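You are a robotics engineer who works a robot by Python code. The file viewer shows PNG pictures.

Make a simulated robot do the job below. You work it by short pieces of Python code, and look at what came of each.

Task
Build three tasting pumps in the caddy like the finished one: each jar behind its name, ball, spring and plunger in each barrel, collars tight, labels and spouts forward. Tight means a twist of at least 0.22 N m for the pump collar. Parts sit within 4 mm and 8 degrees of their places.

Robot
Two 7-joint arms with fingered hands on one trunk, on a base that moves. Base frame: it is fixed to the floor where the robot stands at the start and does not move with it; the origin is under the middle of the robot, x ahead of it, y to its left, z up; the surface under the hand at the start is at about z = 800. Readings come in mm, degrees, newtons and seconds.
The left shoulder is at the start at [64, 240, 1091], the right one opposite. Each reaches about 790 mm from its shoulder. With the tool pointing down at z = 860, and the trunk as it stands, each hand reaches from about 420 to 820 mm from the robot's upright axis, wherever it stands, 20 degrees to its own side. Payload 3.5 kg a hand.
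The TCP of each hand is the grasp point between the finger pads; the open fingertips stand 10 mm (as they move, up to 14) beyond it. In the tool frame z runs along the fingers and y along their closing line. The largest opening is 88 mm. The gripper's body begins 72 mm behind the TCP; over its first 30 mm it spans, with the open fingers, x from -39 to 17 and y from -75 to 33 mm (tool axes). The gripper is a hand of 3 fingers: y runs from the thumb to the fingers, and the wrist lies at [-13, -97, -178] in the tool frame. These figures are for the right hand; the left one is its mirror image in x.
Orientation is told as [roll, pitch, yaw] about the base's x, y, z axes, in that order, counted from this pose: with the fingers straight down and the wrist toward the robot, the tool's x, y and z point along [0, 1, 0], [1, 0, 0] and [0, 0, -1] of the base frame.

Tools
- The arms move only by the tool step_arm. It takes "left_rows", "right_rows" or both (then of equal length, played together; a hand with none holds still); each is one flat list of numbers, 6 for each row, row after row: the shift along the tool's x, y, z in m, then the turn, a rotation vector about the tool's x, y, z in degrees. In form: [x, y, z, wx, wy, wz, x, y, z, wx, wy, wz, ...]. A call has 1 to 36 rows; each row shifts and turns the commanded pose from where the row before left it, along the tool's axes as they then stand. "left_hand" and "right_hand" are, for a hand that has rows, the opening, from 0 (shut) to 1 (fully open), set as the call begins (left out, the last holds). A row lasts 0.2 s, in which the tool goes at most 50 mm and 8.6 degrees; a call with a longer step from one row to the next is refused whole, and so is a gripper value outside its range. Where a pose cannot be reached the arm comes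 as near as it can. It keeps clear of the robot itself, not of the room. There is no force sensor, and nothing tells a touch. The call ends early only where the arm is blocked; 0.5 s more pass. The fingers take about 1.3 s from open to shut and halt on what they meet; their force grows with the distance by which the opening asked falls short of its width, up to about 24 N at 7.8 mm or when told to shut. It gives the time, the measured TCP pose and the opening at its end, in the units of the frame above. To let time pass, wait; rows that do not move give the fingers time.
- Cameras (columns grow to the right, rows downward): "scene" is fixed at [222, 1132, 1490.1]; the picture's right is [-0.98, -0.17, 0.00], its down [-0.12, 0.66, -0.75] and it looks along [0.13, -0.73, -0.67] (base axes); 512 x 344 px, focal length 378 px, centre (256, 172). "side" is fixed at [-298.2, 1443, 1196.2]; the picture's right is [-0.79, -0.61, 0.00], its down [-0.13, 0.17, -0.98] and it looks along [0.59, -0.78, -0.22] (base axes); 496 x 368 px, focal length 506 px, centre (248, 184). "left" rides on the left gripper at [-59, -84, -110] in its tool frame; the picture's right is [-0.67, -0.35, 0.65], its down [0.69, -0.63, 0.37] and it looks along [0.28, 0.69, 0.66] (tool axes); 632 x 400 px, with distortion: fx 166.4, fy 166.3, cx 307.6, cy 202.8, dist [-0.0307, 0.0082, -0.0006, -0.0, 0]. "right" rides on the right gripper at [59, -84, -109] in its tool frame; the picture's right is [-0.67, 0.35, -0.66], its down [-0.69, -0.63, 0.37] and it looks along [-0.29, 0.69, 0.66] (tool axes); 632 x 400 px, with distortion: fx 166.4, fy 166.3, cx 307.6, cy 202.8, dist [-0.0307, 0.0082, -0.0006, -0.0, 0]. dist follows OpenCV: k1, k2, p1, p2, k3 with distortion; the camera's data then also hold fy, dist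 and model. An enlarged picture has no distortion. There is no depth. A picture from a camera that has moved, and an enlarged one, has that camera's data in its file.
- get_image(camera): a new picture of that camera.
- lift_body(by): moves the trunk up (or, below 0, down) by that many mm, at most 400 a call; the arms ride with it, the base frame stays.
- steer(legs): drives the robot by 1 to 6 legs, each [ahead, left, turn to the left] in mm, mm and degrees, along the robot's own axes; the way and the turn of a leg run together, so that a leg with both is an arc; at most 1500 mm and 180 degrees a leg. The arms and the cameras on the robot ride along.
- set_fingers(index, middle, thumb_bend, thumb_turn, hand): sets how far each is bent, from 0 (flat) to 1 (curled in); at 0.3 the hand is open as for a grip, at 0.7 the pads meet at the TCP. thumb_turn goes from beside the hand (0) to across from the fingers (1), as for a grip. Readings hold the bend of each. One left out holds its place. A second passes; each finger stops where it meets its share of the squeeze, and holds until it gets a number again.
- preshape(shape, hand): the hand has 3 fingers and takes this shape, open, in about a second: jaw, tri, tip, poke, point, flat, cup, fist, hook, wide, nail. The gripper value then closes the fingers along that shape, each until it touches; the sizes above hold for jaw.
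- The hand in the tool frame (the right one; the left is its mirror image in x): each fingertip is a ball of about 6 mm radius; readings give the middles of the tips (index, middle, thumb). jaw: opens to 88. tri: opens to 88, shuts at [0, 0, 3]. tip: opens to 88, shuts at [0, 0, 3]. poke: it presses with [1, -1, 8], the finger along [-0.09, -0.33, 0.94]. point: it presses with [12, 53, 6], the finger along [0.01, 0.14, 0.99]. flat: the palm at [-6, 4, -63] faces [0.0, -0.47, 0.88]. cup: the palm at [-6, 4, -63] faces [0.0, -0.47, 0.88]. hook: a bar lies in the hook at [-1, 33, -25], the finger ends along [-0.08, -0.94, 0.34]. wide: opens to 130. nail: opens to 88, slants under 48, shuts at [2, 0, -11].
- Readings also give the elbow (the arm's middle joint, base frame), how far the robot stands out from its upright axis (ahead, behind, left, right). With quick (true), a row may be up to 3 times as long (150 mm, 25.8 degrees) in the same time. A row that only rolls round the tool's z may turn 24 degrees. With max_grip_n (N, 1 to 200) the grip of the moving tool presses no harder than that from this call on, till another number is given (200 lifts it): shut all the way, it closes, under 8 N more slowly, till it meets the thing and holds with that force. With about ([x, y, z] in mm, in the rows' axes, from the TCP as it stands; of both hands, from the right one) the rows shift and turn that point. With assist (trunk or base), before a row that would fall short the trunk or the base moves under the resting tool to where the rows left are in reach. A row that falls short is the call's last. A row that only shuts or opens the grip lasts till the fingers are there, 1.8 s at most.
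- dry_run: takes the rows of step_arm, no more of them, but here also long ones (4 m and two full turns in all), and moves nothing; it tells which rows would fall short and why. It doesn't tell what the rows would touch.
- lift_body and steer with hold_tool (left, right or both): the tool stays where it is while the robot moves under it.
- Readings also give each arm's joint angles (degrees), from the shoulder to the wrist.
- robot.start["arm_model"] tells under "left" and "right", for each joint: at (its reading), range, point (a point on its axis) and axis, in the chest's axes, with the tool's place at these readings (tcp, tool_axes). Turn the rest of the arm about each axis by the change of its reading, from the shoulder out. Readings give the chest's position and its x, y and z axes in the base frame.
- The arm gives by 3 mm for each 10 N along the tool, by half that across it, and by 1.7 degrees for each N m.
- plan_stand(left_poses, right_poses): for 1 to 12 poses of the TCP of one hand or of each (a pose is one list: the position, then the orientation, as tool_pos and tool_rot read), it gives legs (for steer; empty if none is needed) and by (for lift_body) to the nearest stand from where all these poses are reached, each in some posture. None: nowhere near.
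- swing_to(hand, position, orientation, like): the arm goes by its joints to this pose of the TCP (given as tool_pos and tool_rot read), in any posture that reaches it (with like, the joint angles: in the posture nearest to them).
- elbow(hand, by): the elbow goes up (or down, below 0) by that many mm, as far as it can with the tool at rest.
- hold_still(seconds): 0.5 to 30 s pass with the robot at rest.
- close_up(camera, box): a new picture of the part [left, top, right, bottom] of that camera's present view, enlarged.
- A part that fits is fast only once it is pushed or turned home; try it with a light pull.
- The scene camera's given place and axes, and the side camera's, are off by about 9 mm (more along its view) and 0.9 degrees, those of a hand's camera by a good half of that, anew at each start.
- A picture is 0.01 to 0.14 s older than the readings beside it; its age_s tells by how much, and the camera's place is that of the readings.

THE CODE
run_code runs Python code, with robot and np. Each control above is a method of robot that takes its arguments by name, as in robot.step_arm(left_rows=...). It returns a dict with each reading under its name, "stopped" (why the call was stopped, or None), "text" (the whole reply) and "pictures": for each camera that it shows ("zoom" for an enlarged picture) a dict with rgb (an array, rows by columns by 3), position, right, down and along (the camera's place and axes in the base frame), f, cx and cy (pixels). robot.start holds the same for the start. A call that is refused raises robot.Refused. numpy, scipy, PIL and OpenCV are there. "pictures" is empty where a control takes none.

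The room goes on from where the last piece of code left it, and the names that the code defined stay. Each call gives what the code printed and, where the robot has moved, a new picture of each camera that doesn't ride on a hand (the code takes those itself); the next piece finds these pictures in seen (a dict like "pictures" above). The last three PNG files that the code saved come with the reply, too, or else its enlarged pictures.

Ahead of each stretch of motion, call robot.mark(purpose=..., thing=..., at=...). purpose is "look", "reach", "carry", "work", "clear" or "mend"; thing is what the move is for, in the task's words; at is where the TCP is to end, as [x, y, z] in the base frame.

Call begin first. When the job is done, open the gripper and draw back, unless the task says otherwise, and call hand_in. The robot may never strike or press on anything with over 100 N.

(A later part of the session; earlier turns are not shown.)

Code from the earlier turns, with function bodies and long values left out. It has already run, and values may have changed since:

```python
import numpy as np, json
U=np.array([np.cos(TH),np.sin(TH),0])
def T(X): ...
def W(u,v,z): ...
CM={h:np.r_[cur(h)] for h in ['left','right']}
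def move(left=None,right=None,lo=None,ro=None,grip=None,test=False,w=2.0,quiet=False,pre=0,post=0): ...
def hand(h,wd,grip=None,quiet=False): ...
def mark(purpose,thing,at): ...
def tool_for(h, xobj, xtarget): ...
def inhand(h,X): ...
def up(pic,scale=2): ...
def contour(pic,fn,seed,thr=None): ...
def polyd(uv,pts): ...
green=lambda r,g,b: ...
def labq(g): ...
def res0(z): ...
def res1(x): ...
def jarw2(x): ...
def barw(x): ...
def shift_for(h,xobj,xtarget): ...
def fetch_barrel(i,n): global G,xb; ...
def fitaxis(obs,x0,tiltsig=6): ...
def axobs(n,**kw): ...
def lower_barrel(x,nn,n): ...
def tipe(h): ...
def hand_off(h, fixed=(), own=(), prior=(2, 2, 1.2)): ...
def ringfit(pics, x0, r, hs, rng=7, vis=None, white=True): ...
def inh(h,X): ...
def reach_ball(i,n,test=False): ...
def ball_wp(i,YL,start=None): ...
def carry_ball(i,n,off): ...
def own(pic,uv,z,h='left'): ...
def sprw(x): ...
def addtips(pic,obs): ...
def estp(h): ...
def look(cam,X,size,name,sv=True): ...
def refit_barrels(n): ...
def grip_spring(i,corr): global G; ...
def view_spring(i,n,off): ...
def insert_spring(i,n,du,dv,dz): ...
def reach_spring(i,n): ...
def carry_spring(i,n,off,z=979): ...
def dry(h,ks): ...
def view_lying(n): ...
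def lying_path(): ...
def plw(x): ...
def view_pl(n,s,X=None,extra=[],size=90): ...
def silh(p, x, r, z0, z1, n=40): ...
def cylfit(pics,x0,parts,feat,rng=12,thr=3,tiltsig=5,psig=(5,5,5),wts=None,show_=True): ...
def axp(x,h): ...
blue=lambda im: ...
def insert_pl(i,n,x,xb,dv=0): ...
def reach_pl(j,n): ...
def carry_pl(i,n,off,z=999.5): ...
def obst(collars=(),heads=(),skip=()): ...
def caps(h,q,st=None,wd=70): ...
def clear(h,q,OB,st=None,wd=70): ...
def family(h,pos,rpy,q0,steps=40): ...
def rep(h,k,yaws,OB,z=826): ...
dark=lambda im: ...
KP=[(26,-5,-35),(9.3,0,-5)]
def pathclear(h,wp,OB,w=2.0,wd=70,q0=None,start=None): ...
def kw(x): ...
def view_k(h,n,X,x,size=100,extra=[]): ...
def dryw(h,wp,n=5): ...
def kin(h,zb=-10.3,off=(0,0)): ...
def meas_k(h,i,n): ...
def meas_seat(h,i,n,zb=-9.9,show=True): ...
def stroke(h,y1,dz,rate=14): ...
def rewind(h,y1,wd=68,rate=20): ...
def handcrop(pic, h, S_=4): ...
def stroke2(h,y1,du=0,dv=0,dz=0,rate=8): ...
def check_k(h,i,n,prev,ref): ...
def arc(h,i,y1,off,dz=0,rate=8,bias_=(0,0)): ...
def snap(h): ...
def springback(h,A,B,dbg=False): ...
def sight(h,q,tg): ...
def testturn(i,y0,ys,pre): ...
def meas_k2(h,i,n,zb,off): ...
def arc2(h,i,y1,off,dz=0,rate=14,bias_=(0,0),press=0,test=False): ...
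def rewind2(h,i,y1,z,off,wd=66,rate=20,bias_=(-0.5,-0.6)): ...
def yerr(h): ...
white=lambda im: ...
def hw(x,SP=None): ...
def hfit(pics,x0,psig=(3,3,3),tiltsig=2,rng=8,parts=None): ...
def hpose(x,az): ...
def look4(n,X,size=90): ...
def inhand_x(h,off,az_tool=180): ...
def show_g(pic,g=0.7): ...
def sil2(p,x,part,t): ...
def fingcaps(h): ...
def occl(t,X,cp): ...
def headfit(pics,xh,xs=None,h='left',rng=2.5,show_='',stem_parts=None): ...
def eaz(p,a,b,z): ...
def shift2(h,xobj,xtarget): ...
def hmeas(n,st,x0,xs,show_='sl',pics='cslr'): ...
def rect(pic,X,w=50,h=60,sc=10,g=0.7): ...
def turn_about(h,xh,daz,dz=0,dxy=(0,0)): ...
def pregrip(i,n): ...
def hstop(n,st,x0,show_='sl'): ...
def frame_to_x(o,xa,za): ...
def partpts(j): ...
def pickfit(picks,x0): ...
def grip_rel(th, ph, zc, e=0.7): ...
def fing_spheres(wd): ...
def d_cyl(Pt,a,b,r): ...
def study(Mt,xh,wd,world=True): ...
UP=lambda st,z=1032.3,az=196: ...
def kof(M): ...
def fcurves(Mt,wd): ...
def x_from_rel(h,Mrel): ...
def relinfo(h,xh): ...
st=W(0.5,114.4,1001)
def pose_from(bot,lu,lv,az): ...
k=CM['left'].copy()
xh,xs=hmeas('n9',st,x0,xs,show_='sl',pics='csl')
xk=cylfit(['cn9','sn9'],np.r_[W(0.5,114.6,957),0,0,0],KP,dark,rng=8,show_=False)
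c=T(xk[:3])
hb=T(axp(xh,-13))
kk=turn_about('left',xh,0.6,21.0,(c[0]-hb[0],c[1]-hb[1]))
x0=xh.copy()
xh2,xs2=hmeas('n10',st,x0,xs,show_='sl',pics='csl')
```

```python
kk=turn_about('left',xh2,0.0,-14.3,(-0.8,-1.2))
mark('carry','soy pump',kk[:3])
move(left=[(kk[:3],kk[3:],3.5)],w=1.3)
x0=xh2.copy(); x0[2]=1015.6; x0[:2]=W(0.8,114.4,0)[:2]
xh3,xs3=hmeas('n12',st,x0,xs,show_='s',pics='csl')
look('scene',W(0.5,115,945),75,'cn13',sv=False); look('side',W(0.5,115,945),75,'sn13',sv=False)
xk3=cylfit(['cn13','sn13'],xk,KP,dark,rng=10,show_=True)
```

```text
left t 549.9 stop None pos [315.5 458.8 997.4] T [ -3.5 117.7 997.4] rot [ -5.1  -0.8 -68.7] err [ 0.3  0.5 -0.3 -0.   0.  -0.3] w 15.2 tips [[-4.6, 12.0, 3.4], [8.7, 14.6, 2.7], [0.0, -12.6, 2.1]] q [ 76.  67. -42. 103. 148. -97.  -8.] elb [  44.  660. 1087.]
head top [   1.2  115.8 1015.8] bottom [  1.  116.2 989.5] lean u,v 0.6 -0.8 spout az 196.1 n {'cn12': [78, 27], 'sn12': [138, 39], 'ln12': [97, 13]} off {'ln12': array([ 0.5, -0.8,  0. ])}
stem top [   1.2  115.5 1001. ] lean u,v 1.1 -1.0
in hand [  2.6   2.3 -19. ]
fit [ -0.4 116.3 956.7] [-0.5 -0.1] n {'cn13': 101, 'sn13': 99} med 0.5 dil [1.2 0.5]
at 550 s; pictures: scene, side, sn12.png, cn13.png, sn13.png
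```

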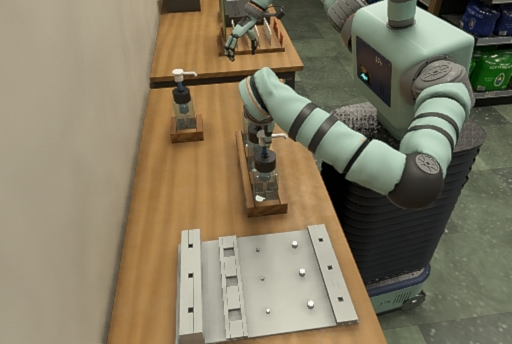

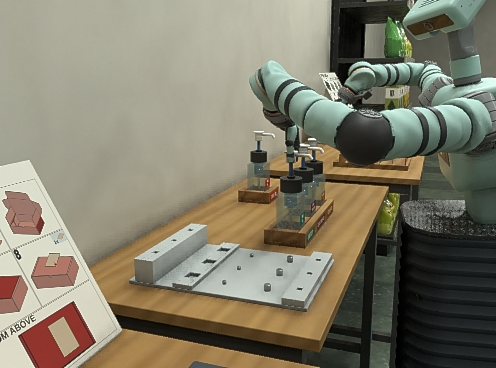

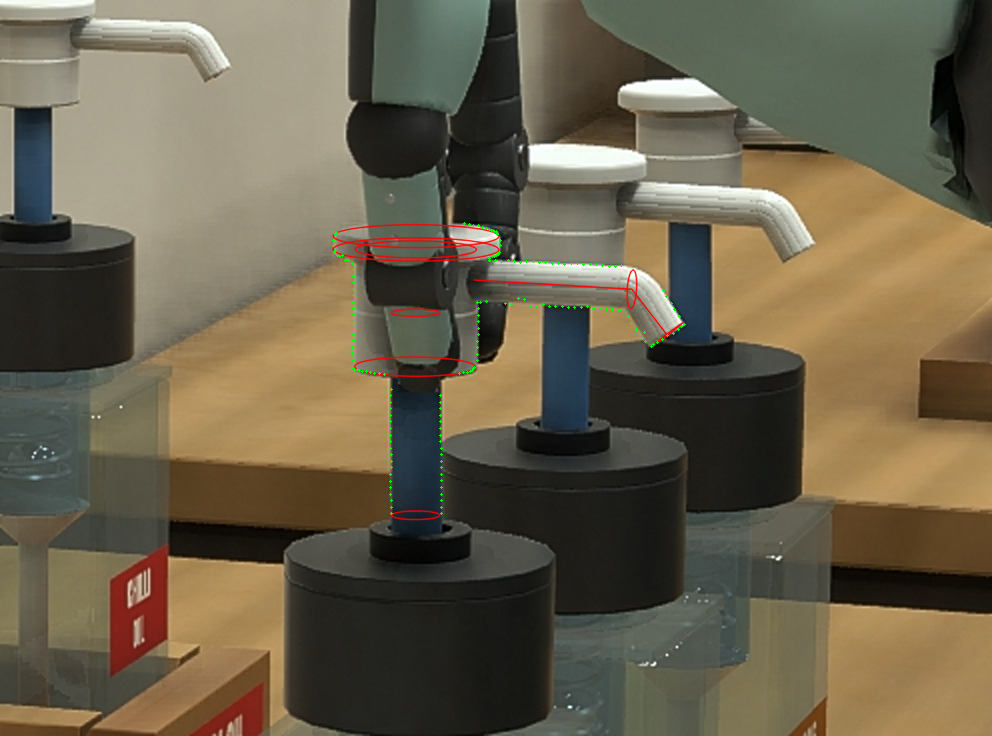

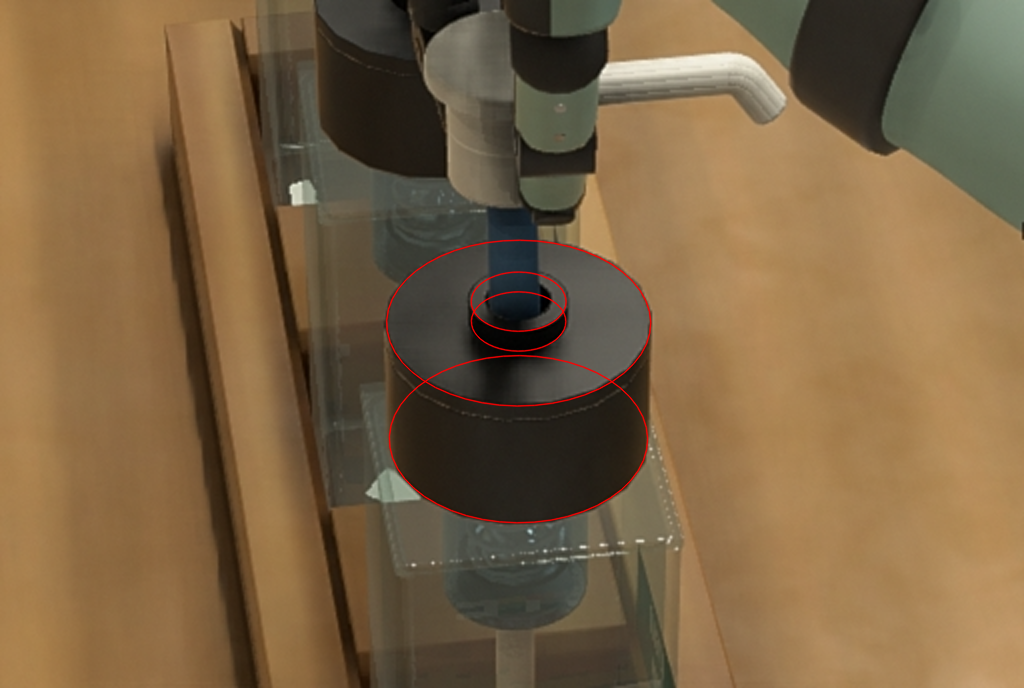

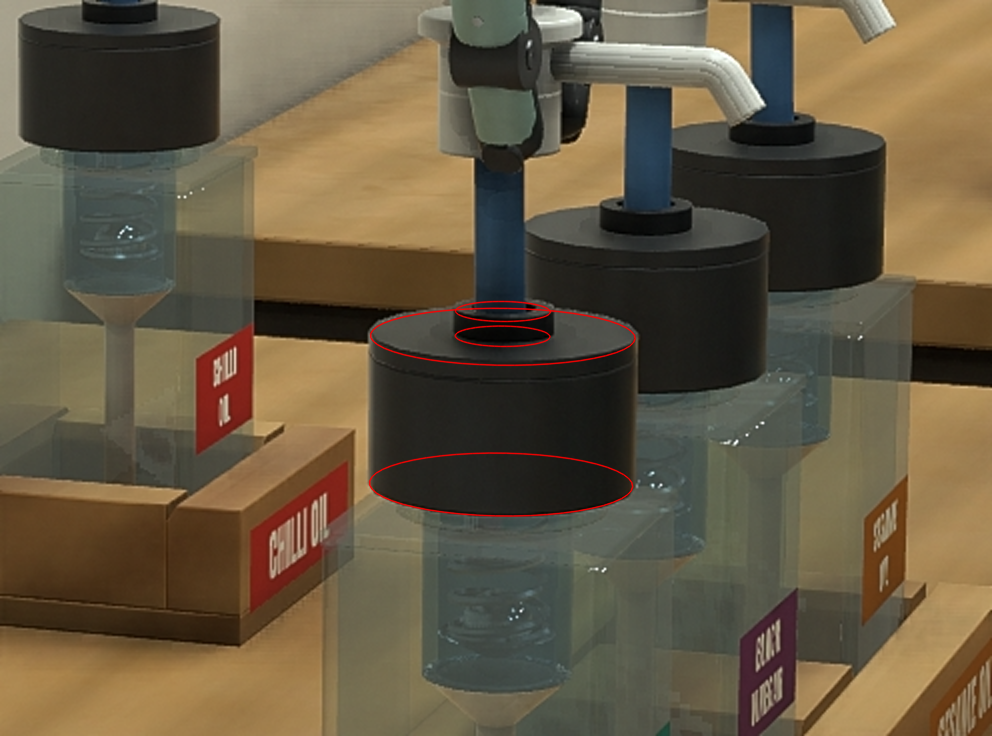

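```python
mark('clear','pump head',W(20,330,1040))
hand('left',46)
xh4,xs4=hmeas('n14',st,xh3,xs3,show_='csl',pics='csl')
k=CM['left'].copy(); t0=T(k[:3])
wp=[(k[:3]+[0,0,54],k[3:],16),(W(10,210,1062),-62,34),(W(20,330,1050),-55,34)]
OB=obst(collars=(0,1,2),heads=(0,1,2))
q,out=pathclear('left',wp,OB,w=2.0,wd=46); print([o[0] for o in out])
move(left=wp,test=True)
```

```text
left t 551.5 stop None pos [315.6 458.9 997. ] T [ -3.4 117.7 997. ] rot [ -5.1  -0.8 -68.7] err [ 0.4  0.6 -0.7 -0.   0.  -0.3] w 45.3 tips [[-4.6, 28.9, 3.1], [9.7, 28.9, 4.0], [-0.4, -29.5, 2.8]] q [ 76.  67. -42. 103. 148. -97.  -8.] elb [  44.  660. 1087.]
head top [   1.3  115.6 1015.8] bottom [  1.1 115.9 989.5] lean u,v 0.6 -0.6 spout az 196.2 n {'cn14': [71, 19], 'sn14': [107, 33], 'ln14': [103, 24]} off {'ln14': array([ 0.5, -1.1, -0.1])}
stem top [   1.2  115.8 1001. ] lean u,v 1.2 -0.8
in hand [  2.6   2.5 -19.3]
12 rows; least ((-4, 'fing', 'head2'), 1088, np.float64(0.0)) row 0 ; end ((158, 'fing', 'head2'), 1106, np.float64(0.0))
[(-4, 'fing', 'head2'), (-4, 'fing', 'head2'), (3, 'fing', 'head2'), (15, 'fing', 'head2'), (25, 'fing', 'head2'), (30, 'fing', 'head2'), (49, 'fing', 'head2'), (75, 'fing', 'head2'), (102, 'fing', 'head2'), (129, 'fing', 'head2'), (150, 'fing', 'head2'), (158, 'fing', 'head2')]
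12 rows; ['every row is in reach', 'left fingertips at the last pose, as now bent (base frame): [[290.0, 641.0, 1045.0], [302.0, 650.0, 1045.0], [260.0, 692.0, 1045.0]]']
at 552 s; pictures: scene, side, cn14.png, sn14.png, ln14.png
```

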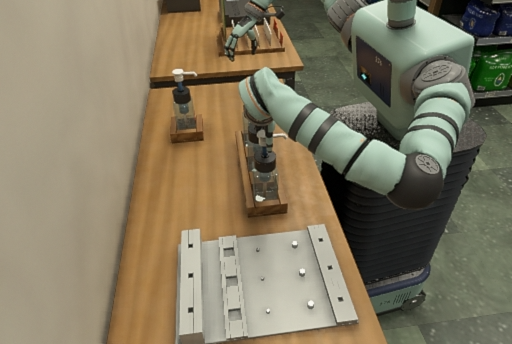

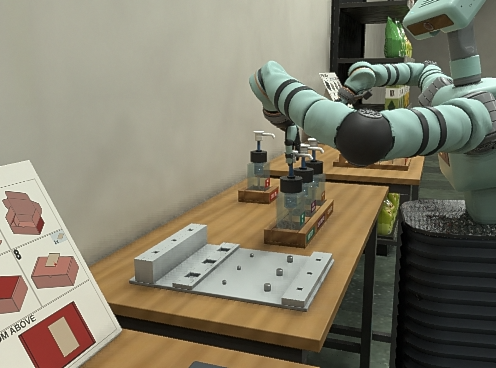

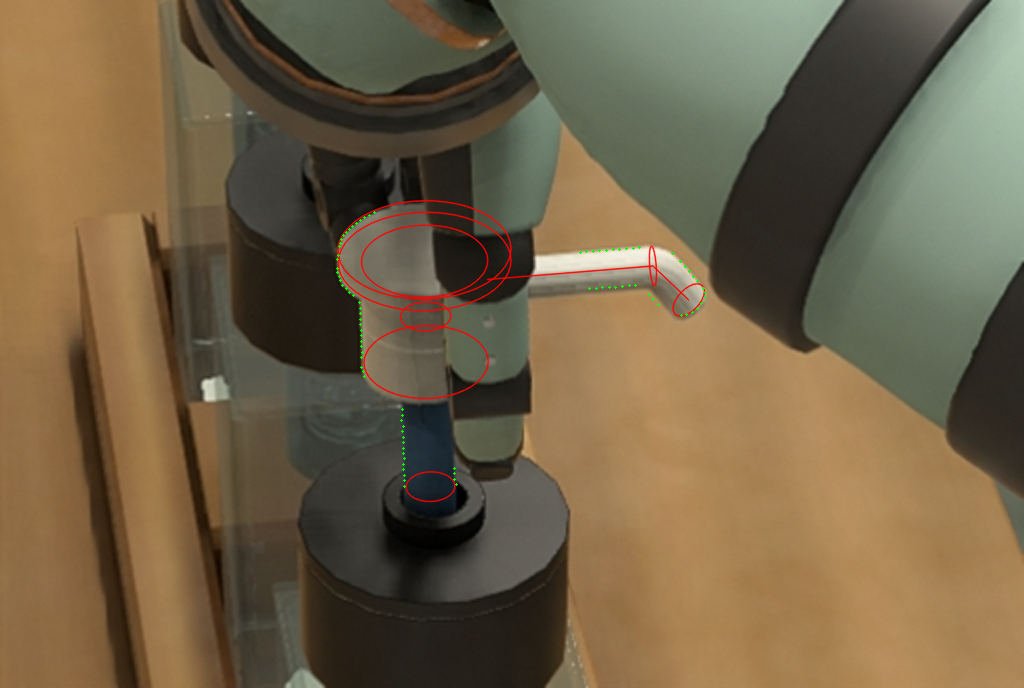

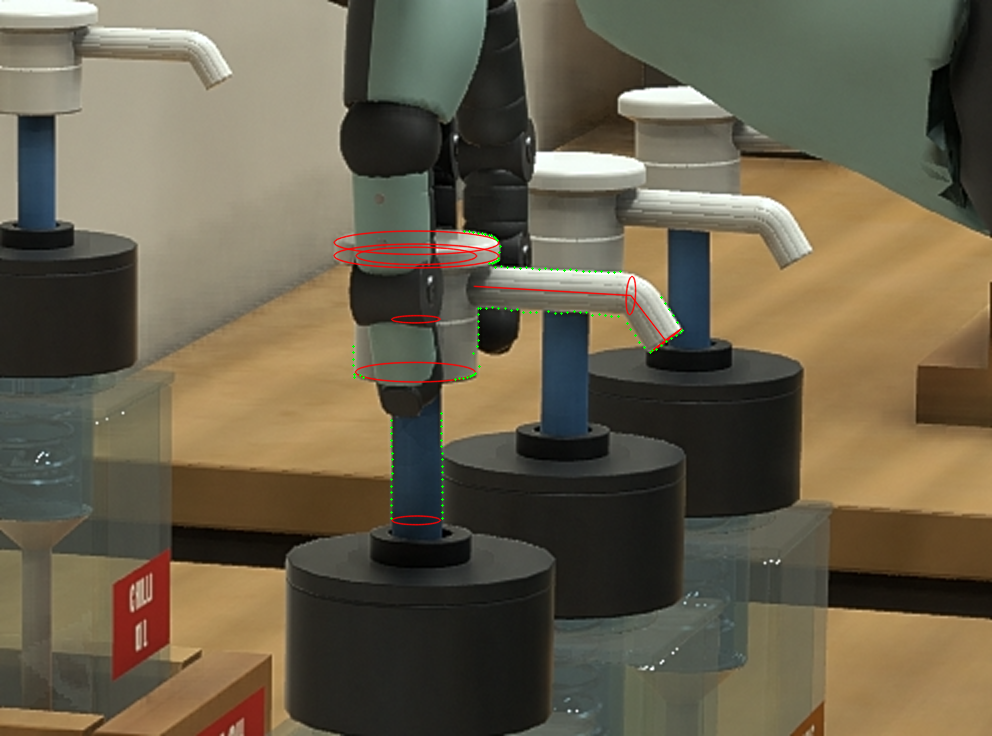

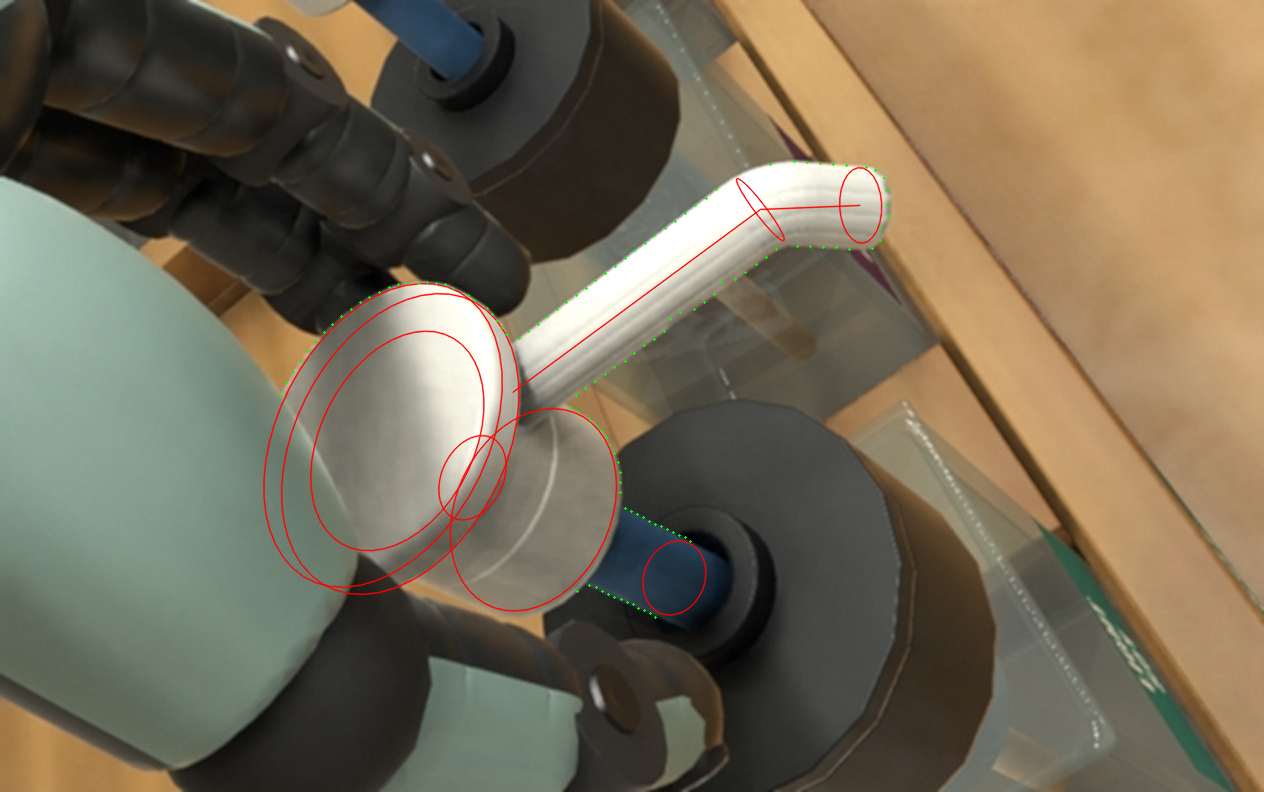

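```python
mark('clear','pump head',W(20,330,1050))
move(left=wp,lo=76)
look('scene',W(40,-20,930),260,'cfin'); look('side',W(40,-20,915),230,'sfin')
```

```text
left t 554.5 stop None pos [ 278.3  665.9 1047.9] T [  20.9  326.7 1047.9] rot [ -0.1   0.  -55.2] err [ 1.8 -2.9 -2.1 -0.1  0.  -0.2] w 76.6 tips [[-4.5, 43.5, 3.4], [9.6, 44.2, 3.1], [0.4, -45.0, 2.5]] q [  73.   83.  -37.   78.  161. -113.  -22.] elb [ -24.  675. 1130.]
at 555 s; pictures: scene, side, cfin.png, sfin.png
```

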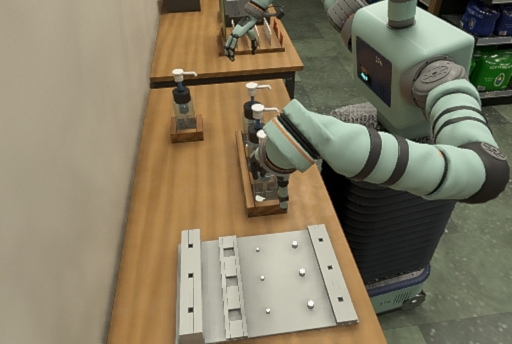

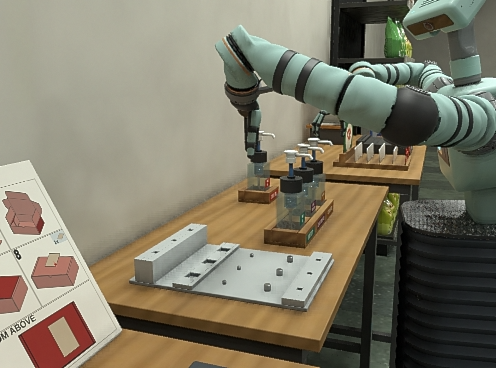

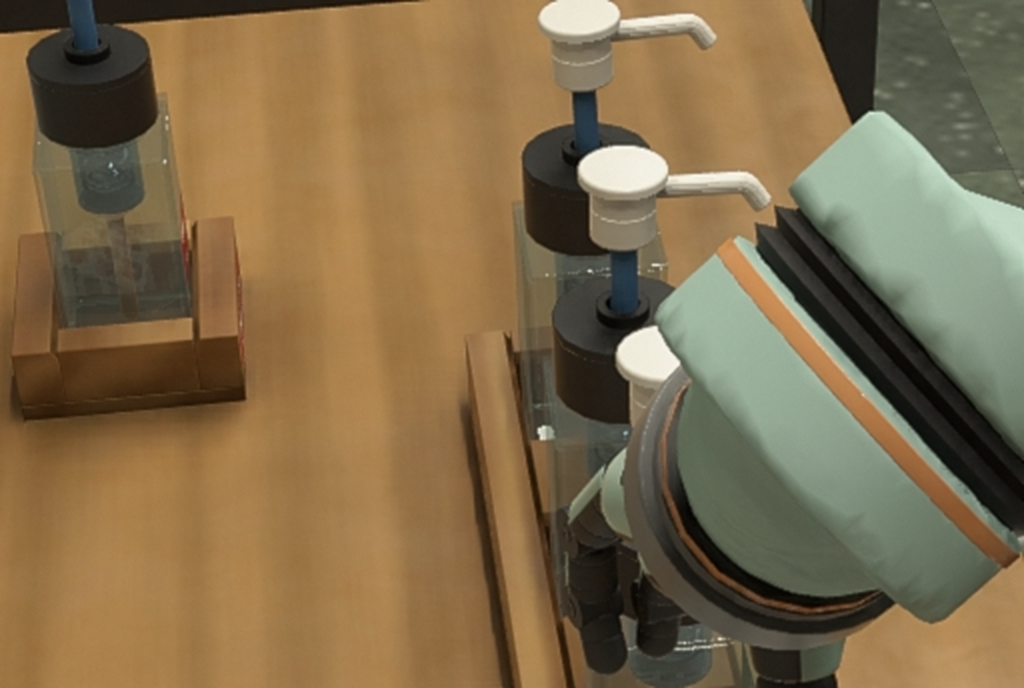

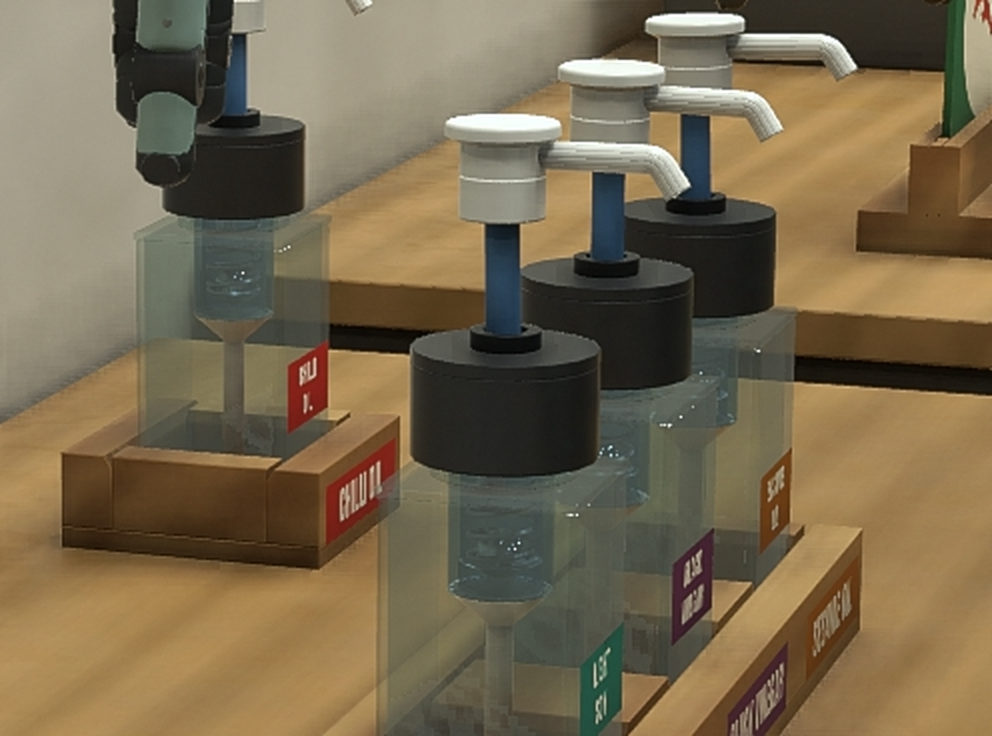

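```python
for i,v in enumerate((-114,1,116)):
    X=W(0,v,1000)-16*U
    look('scene',X,66,'cf%d'%i,sv=False); look('side',X,66,'sf%d'%i,sv=False)
    pics=['sf%d'%i]+(['cf%d'%i] if i<2 else [])
    if i==2: look('left',X,66,'lf2',sv=False); pics.append('lf2')
    x,_=headfit(pics,np.r_[W(0.5,v,1015.5),0,0,196],None,h=None)
    look('scene',W(0,v,940),75,'ck%d'%i,sv=False); look('side',W(0,v,940),75,'sk%d'%i,sv=False)
    cylfit(['sk%d'%i]+(['ck%d'%i] if i<2 else []),np.r_[W(0,v,956.8),0,0,0],KP,dark,rng=8,show_=False,psig=(3,1.5 if i==2 else 3,3))
look('side',W(-20,10,865),190,'slab'); look('left',W(0,40,900),300,'llab'); look('right',W(0,-80,900),300,'rlab')
```

```text
head top [   0.6 -112.6 1015.5] bottom [  -0.4 -113.   989.2] lean u,v 2.1 0.9 spout az 197.6 n {'sf0': [161, 0], 'cf0': [140, 0]} off {}
fit [  -1.1 -114.1  956.8] [-0.3  0.1] n {'sk0': 69, 'ck0': 76} med 0.28 dil [1.8 1.5]
head top [  -0.3    3.  1015.8] bottom [ -0.2   2.3 989.5] lean u,v -0.2 1.4 spout az 195.8 n {'sf1': [146, 0], 'cf1': [144, 0]} off {}
fit [ -0.3   0.8 957. ] [-0.2 -0.6] n {'sk1': 66, 'ck1': 56} med 0.52 dil [0.8 1.6]
head top [   1.1  116.4 1015.9] bottom [  1.  116.6 989.6] lean u,v 0.3 -0.4 spout az 198.1 n {'sf2': [168, 0], 'lf2': [165, 0]} off {'lf2': array([-0. , -0.1,  0.1])}
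fit [ -0.4 116.2 956.6] [-0.2 -0.1] n {'sk2': 95} med 0.27 dil [0.7]
at 555 s; pictures: slab.png, llab.png, rlab.png
```

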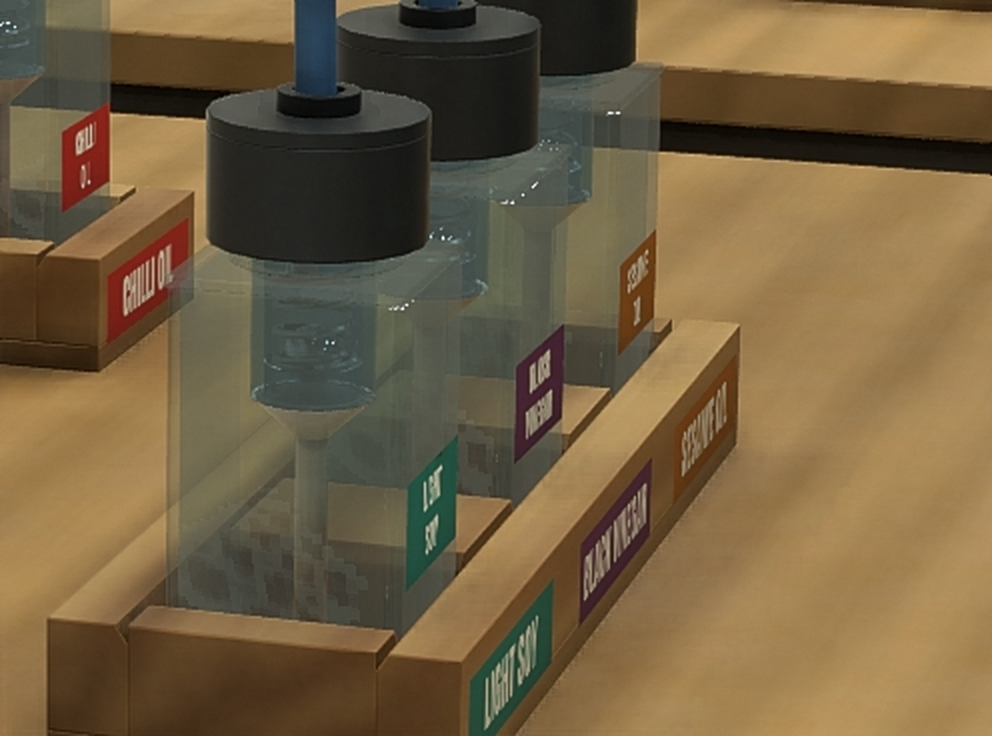

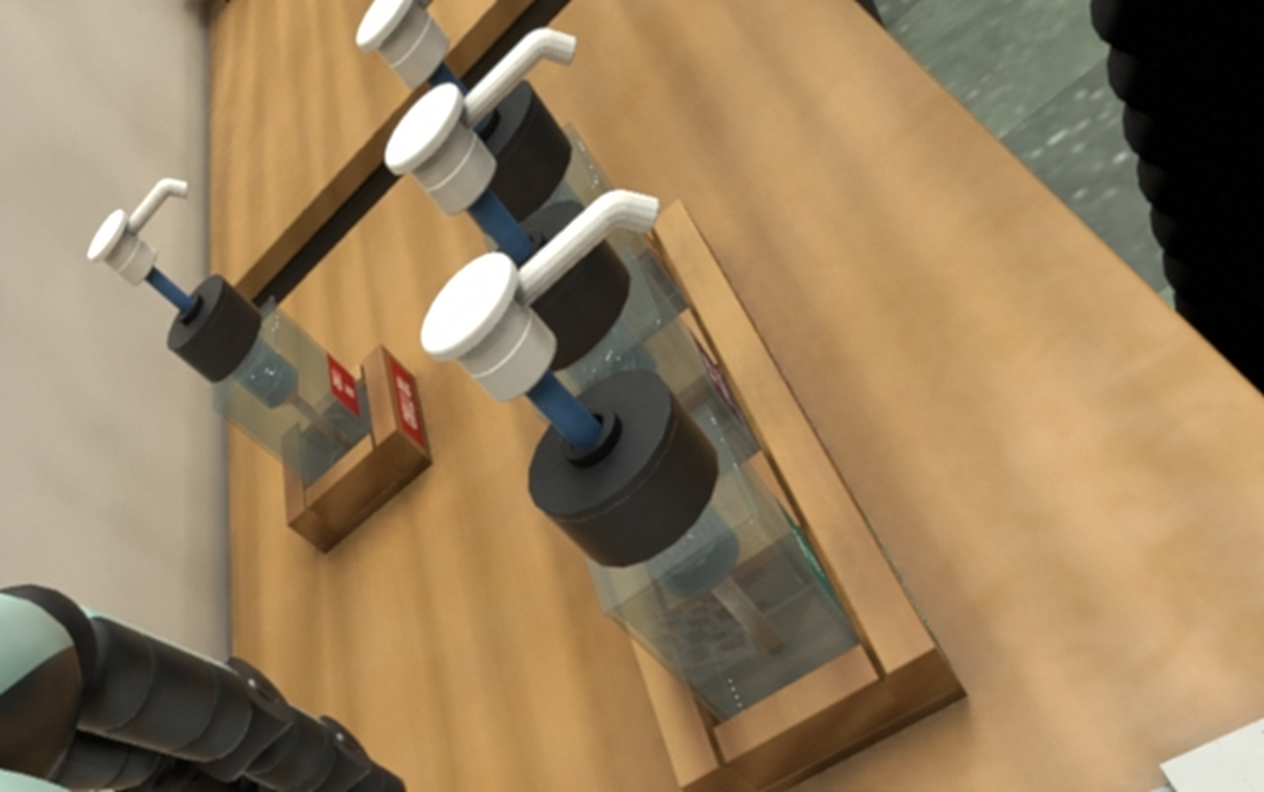

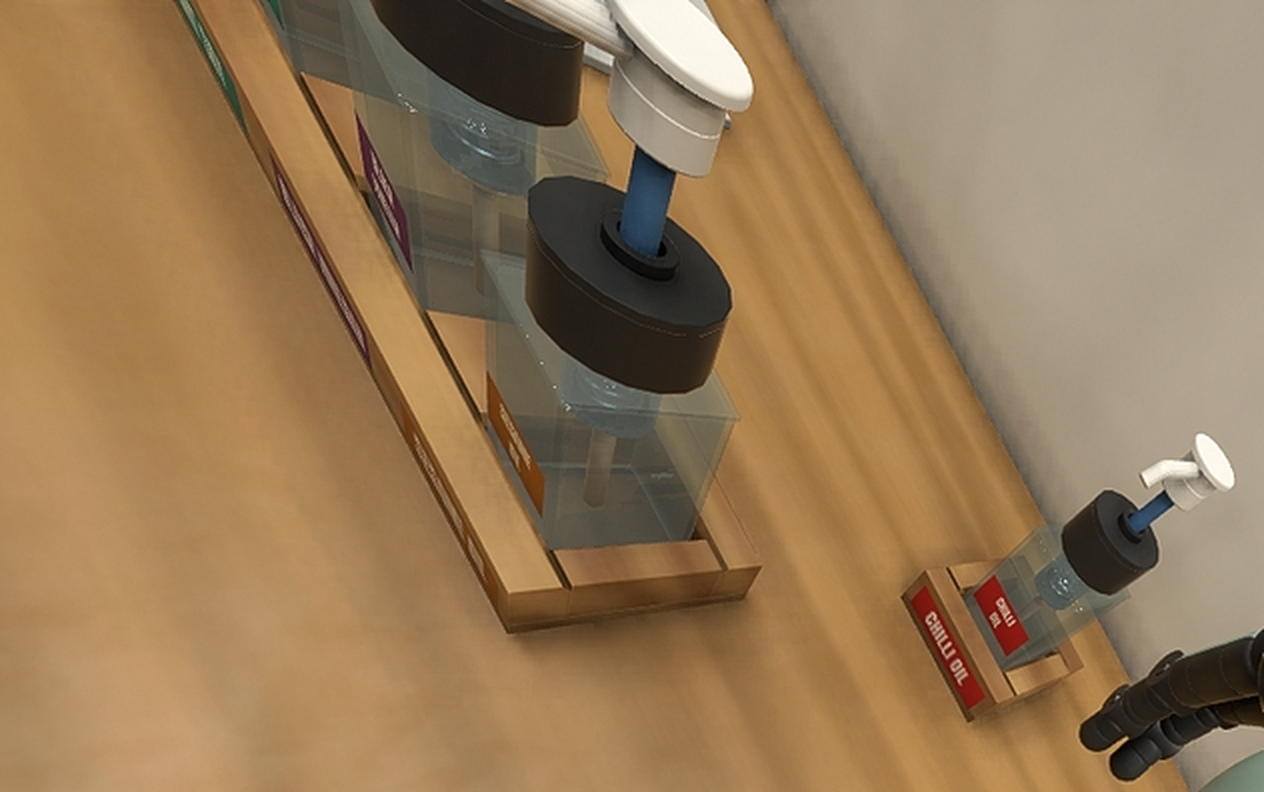

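Request:
hand_in()

```text
Handed in.
```

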